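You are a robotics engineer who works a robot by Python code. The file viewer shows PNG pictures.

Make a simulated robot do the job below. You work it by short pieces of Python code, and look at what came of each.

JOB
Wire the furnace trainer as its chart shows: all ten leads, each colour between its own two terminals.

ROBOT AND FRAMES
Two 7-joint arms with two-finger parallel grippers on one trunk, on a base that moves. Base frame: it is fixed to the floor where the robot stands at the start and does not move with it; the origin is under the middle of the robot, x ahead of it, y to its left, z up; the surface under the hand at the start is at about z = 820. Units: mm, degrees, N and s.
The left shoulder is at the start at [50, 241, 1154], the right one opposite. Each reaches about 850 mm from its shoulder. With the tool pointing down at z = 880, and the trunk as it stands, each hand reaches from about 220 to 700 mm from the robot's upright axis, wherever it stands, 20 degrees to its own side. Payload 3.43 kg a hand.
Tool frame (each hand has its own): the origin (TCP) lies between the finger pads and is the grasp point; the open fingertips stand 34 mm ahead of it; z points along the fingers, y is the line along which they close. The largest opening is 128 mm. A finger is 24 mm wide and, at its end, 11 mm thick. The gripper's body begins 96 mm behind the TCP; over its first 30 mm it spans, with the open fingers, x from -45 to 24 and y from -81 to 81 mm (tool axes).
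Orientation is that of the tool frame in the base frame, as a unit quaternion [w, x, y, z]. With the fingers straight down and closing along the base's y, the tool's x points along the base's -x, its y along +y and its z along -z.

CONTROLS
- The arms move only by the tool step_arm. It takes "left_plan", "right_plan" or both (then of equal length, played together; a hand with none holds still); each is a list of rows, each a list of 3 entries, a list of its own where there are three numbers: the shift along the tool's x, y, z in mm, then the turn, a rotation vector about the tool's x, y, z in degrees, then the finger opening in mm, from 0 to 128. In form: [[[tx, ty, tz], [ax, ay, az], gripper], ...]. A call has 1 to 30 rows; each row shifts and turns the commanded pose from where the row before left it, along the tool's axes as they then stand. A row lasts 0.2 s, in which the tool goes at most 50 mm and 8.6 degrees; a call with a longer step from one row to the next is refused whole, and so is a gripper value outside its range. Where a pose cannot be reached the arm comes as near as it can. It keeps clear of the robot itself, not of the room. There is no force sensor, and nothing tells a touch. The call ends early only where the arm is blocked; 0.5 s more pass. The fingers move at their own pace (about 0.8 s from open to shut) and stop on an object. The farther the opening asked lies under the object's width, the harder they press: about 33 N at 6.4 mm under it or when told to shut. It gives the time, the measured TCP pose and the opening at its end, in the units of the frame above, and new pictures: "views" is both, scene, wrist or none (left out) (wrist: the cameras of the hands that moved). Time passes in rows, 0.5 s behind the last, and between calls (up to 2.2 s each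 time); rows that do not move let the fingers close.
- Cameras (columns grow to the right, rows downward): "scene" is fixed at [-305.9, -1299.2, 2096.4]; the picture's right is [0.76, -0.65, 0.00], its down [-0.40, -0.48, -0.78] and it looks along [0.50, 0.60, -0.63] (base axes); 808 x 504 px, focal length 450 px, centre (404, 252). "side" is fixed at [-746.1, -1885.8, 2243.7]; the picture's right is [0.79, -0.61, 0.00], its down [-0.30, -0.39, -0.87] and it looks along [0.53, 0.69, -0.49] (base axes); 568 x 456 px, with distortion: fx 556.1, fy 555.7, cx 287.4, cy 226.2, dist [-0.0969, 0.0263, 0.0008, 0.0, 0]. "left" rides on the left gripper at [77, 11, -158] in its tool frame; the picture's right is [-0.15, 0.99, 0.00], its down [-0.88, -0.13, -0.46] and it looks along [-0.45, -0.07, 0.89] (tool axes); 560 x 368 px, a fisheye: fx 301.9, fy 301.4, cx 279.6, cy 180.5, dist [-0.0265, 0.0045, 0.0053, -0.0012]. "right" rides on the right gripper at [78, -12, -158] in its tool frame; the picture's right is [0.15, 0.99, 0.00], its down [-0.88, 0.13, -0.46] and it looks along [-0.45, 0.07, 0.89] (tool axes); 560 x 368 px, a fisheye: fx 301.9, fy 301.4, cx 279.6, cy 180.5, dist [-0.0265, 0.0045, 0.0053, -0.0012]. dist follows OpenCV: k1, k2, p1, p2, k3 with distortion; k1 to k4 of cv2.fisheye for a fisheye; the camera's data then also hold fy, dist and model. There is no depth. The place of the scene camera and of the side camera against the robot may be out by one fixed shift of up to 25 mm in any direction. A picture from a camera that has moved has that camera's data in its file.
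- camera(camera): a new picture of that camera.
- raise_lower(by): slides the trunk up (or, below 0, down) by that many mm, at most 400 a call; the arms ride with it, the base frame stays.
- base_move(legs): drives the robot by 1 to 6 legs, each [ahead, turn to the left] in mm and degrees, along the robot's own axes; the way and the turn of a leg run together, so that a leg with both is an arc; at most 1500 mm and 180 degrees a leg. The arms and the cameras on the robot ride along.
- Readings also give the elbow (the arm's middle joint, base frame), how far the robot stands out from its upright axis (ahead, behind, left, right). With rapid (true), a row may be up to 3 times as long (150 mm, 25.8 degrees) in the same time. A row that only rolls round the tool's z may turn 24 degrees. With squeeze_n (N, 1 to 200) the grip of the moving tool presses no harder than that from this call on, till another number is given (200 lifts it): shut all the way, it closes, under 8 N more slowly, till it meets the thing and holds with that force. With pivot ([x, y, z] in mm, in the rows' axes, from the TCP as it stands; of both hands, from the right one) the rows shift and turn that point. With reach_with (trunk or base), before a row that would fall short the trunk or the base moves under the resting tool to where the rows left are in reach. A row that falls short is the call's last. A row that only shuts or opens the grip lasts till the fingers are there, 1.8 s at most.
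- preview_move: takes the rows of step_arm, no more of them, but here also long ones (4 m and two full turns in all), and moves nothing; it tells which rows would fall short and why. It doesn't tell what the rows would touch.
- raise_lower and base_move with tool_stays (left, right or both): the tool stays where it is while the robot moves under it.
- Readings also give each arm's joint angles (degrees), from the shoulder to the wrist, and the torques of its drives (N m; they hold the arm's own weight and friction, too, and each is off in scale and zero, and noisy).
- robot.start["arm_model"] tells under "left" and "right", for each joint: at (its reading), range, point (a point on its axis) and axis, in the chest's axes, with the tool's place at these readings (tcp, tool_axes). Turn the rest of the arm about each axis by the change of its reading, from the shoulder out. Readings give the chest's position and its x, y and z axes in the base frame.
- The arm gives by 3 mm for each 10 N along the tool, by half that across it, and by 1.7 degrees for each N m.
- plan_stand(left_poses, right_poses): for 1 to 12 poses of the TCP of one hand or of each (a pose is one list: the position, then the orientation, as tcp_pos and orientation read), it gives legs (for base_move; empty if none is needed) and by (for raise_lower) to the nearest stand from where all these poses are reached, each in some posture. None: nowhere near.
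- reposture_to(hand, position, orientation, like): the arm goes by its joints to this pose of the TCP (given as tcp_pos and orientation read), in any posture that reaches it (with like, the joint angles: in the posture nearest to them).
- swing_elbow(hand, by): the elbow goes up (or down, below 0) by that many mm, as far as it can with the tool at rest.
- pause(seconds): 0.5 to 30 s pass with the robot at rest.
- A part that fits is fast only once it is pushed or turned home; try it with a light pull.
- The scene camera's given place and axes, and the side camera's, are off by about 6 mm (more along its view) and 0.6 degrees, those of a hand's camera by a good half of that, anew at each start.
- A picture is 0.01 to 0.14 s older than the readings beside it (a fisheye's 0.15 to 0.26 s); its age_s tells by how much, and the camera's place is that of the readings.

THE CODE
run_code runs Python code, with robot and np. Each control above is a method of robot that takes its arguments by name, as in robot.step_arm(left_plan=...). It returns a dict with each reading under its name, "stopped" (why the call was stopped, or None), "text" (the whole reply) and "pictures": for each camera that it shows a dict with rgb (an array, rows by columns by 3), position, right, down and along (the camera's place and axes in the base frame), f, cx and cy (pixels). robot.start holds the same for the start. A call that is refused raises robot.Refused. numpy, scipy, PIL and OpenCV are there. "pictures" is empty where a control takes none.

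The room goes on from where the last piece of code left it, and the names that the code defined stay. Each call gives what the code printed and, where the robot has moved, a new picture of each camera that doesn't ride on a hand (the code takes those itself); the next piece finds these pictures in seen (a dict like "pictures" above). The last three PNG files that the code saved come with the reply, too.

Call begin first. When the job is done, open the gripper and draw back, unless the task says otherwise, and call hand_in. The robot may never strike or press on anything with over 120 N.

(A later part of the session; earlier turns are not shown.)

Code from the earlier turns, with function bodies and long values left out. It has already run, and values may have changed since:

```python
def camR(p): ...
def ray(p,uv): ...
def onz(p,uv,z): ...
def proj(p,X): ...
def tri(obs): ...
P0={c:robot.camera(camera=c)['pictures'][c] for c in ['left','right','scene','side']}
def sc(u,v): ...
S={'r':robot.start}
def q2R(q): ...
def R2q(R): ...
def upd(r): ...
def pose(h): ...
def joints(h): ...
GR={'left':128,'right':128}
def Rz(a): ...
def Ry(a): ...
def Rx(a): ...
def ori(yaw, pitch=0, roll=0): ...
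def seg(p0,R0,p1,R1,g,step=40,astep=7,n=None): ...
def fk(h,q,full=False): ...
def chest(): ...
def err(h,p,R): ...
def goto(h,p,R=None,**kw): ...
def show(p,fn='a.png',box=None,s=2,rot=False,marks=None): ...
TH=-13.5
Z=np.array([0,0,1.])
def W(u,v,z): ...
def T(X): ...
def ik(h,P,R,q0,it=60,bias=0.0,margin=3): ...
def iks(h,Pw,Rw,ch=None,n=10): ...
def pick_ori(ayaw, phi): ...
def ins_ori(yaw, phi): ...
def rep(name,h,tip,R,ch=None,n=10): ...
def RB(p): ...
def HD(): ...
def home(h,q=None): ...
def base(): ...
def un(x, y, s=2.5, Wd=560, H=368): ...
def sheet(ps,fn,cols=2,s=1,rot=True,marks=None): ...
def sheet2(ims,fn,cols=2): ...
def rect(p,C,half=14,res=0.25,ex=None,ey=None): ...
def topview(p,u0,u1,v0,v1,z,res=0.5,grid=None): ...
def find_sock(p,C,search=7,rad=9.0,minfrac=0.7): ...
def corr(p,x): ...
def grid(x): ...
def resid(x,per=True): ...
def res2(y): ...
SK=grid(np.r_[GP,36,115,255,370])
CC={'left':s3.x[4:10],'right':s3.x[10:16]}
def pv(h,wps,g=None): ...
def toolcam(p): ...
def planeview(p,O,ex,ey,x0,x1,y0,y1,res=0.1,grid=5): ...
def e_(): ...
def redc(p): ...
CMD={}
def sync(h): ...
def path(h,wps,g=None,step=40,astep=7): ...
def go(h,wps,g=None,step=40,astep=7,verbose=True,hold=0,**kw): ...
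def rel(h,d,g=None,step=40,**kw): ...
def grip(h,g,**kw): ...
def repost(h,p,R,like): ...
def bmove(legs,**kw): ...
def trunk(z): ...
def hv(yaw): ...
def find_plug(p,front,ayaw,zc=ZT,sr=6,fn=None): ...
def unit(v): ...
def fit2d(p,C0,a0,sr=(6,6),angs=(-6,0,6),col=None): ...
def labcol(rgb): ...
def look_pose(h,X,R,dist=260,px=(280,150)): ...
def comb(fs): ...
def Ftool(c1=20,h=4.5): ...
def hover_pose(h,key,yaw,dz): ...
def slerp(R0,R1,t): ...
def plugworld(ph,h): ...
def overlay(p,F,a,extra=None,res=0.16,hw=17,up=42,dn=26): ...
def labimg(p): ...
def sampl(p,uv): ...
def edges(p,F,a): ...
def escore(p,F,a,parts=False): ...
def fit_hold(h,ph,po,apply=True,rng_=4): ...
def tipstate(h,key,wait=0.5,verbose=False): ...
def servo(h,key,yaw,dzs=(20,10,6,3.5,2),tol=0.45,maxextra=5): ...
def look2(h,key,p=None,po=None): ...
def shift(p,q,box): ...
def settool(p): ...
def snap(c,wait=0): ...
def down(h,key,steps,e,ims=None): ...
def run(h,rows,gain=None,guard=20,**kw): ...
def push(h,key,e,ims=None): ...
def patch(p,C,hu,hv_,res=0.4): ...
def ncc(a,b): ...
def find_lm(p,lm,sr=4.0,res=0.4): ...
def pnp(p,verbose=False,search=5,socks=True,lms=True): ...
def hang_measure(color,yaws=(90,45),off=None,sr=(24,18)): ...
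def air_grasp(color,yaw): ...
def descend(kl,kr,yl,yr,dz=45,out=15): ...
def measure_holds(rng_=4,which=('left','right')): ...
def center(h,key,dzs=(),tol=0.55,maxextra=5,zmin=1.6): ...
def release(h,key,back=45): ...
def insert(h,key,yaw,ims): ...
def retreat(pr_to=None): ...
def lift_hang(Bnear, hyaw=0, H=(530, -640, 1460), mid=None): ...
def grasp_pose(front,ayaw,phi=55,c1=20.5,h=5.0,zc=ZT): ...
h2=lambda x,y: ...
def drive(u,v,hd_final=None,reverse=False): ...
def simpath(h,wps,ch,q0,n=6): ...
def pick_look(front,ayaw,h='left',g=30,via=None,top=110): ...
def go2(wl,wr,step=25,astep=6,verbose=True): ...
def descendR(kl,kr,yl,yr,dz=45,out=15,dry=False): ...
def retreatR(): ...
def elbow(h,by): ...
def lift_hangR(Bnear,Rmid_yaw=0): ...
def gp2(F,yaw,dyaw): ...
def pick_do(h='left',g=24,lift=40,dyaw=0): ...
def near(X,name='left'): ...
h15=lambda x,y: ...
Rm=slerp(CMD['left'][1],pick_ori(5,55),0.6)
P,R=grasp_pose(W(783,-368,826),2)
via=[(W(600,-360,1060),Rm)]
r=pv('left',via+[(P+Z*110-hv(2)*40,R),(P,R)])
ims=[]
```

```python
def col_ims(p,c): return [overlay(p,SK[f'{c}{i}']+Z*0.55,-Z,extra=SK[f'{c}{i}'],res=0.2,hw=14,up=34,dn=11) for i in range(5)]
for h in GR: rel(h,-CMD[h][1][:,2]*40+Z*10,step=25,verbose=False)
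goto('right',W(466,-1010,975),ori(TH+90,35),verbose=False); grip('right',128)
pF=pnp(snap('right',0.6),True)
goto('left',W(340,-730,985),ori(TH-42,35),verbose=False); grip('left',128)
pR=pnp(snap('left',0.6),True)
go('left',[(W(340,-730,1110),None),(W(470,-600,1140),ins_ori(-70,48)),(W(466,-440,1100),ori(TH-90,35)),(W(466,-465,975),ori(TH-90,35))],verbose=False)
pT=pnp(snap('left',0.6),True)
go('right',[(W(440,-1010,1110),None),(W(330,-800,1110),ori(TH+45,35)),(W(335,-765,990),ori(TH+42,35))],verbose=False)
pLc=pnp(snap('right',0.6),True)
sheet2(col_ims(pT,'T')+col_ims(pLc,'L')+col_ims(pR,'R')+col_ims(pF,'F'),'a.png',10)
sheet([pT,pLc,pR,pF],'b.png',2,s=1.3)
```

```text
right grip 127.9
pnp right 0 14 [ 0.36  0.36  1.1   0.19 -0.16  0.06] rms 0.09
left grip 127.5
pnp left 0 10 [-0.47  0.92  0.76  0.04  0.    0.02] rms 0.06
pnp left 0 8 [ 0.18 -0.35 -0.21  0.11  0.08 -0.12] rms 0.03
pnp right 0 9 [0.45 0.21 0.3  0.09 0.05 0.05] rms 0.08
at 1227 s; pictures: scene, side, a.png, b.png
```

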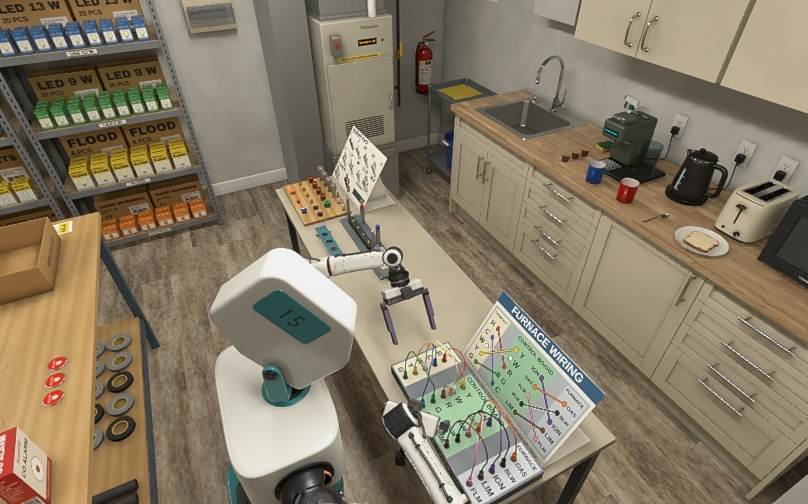

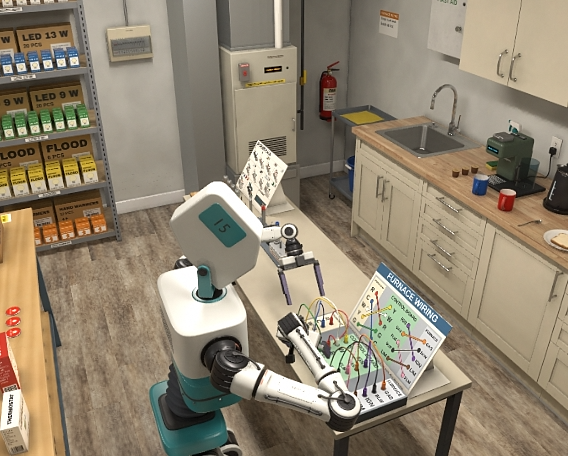

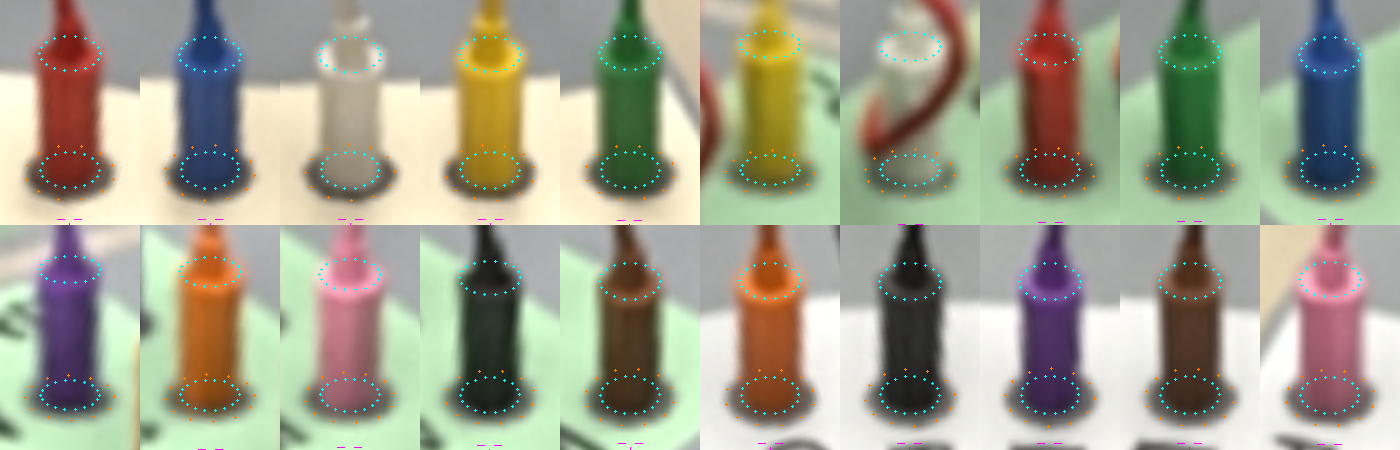

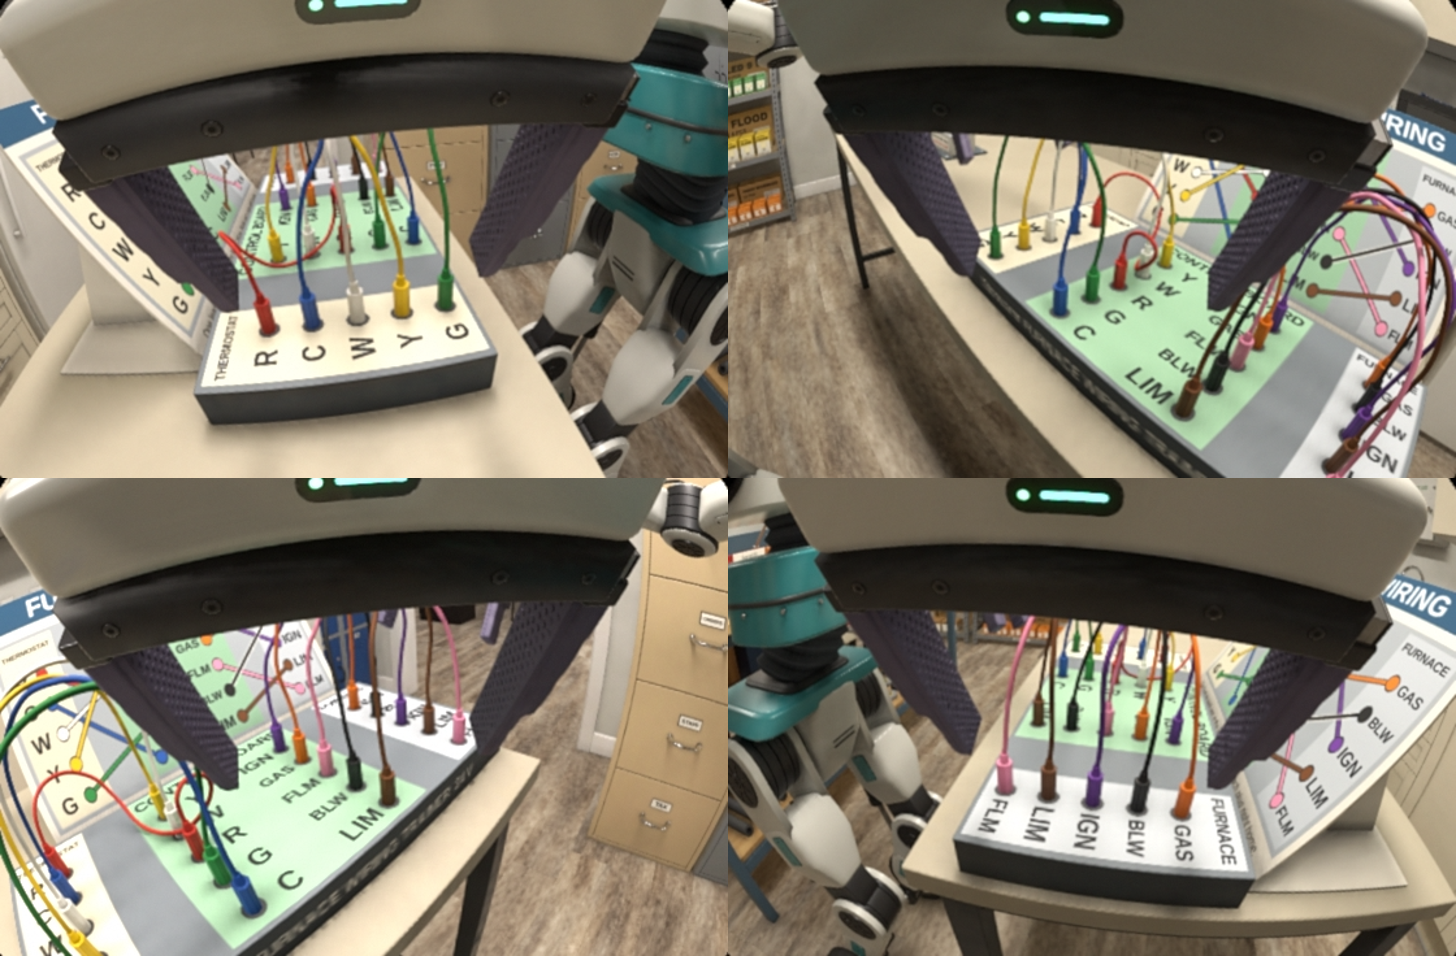

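```python
go('right',[(W(325,-775,1100),None),(W(380,-950,1200),ori(TH+70,45))])
go('left',[(W(466,-430,1100),None),(W(420,-440,1200),ori(TH-70,45))])
bmove([[-60,0]])
upd(robot.pause(seconds=3))
pe=snap('scene'); pse=snap('side')
sheet2([show(P0['scene'],None,box=(265,115,465,300),s=3.2),show(pe,None,box=(265,115,465,300),s=3.2)],'a.png',2)
show(pse,'b.png',box=(260,240,480,440),s=4.5)
pl0=corr(P0['left'],CC['left'])
Xs=onz(pl0,[h2(557,186),h2(947,247)],840); print('blue plate holes at start',T(Xs),'in scene now',proj(pe,Xs))
print(S['r']['left_grip_width'],S['r']['right_grip_width'])
```

```text
right at [ 378.2 -951.5 1196.1] err [-1.8 -1.5 -3.9] 0.3 grip 127.9 q [74, 65, -34, 108, 117, -89, -21] elb [139, -1238, 1162]
left at [ 421.2 -441.1 1198.8] err [ 1.2 -1.1 -1.2] 0.29 grip 127.5 q [83, 71, -47, 97, 121, -90, -33] elb [139, -190, 1186]
base None [ -93.83 -716.91   -1.2 ]
blue plate holes at start [[419.64  84.24 840.  ]
 [420.41 371.58 840.  ]] in scene now [[341.24 268.29]
 [319.92 232.58]]
127.5 127.9
at 1235 s; pictures: scene, side, a.png, b.png
```

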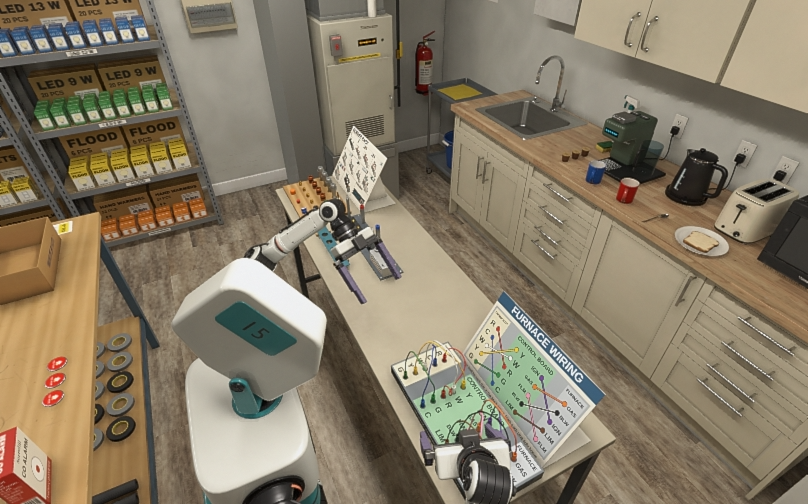

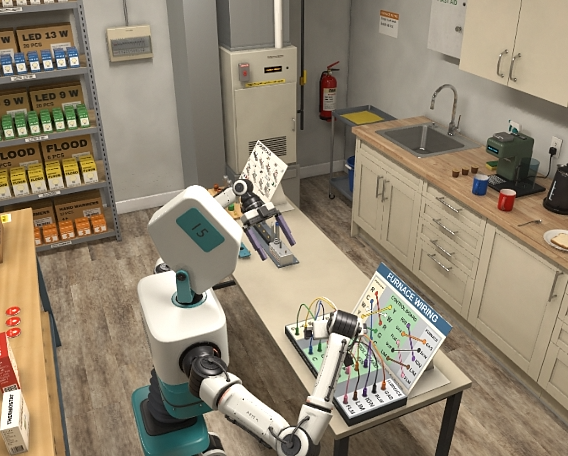

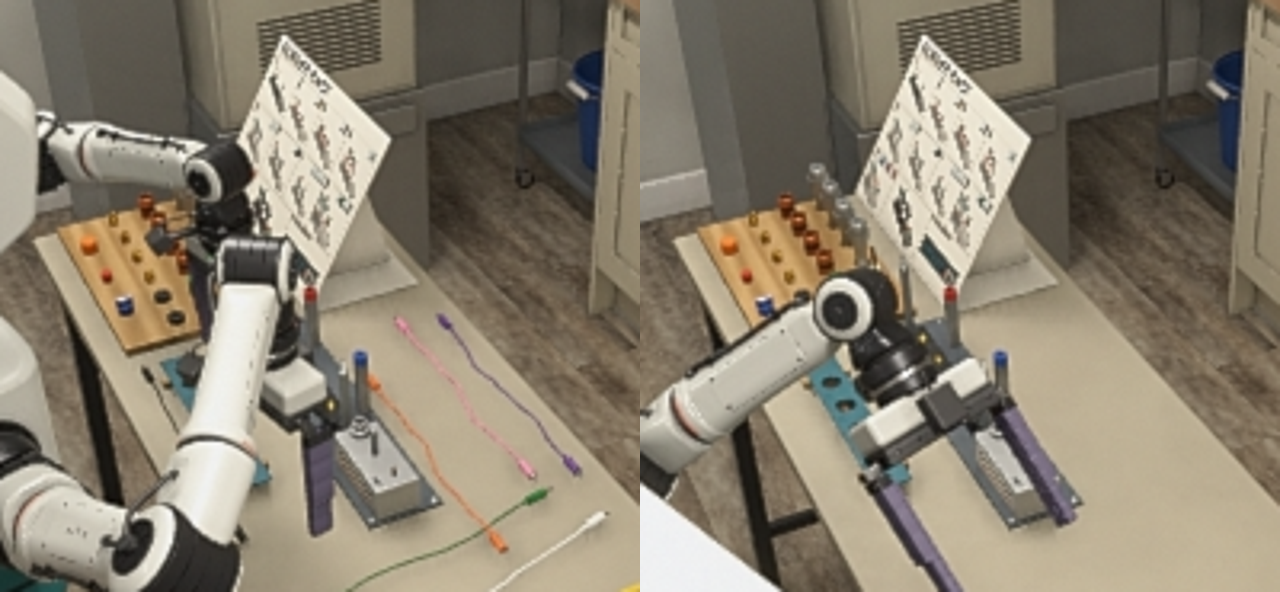

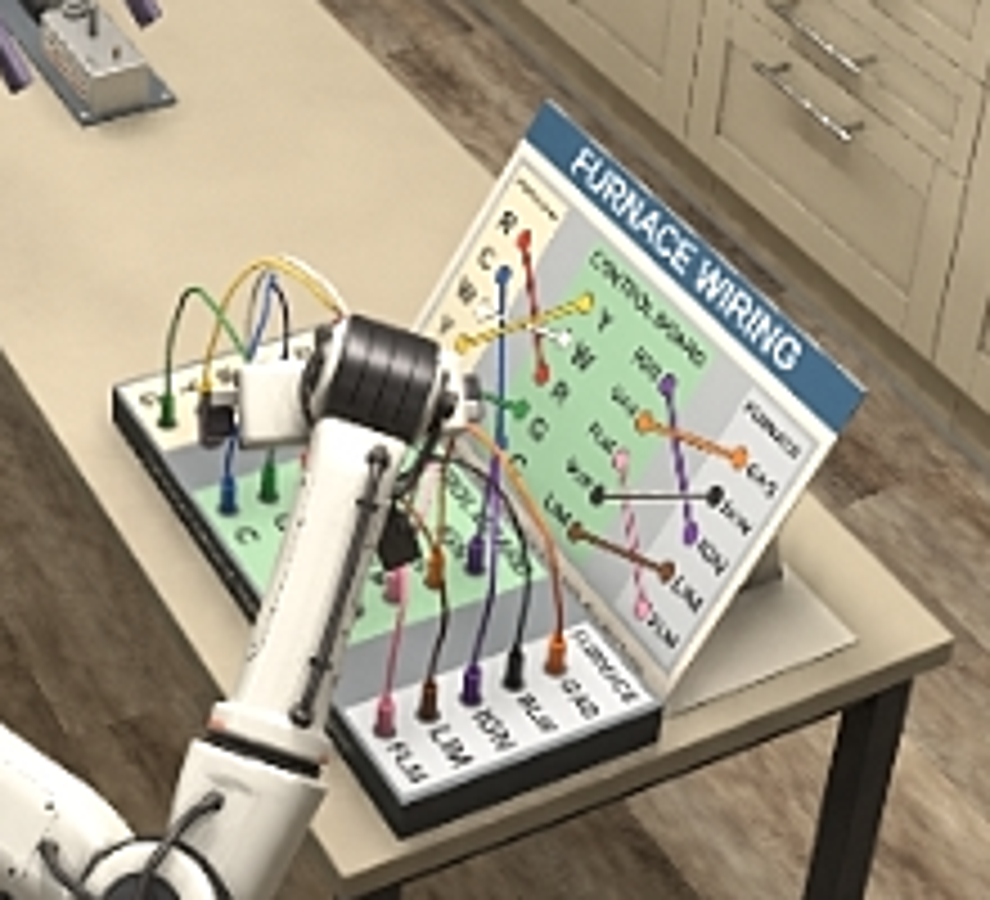

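Request:
hand_in()

```text
Handed in.
```

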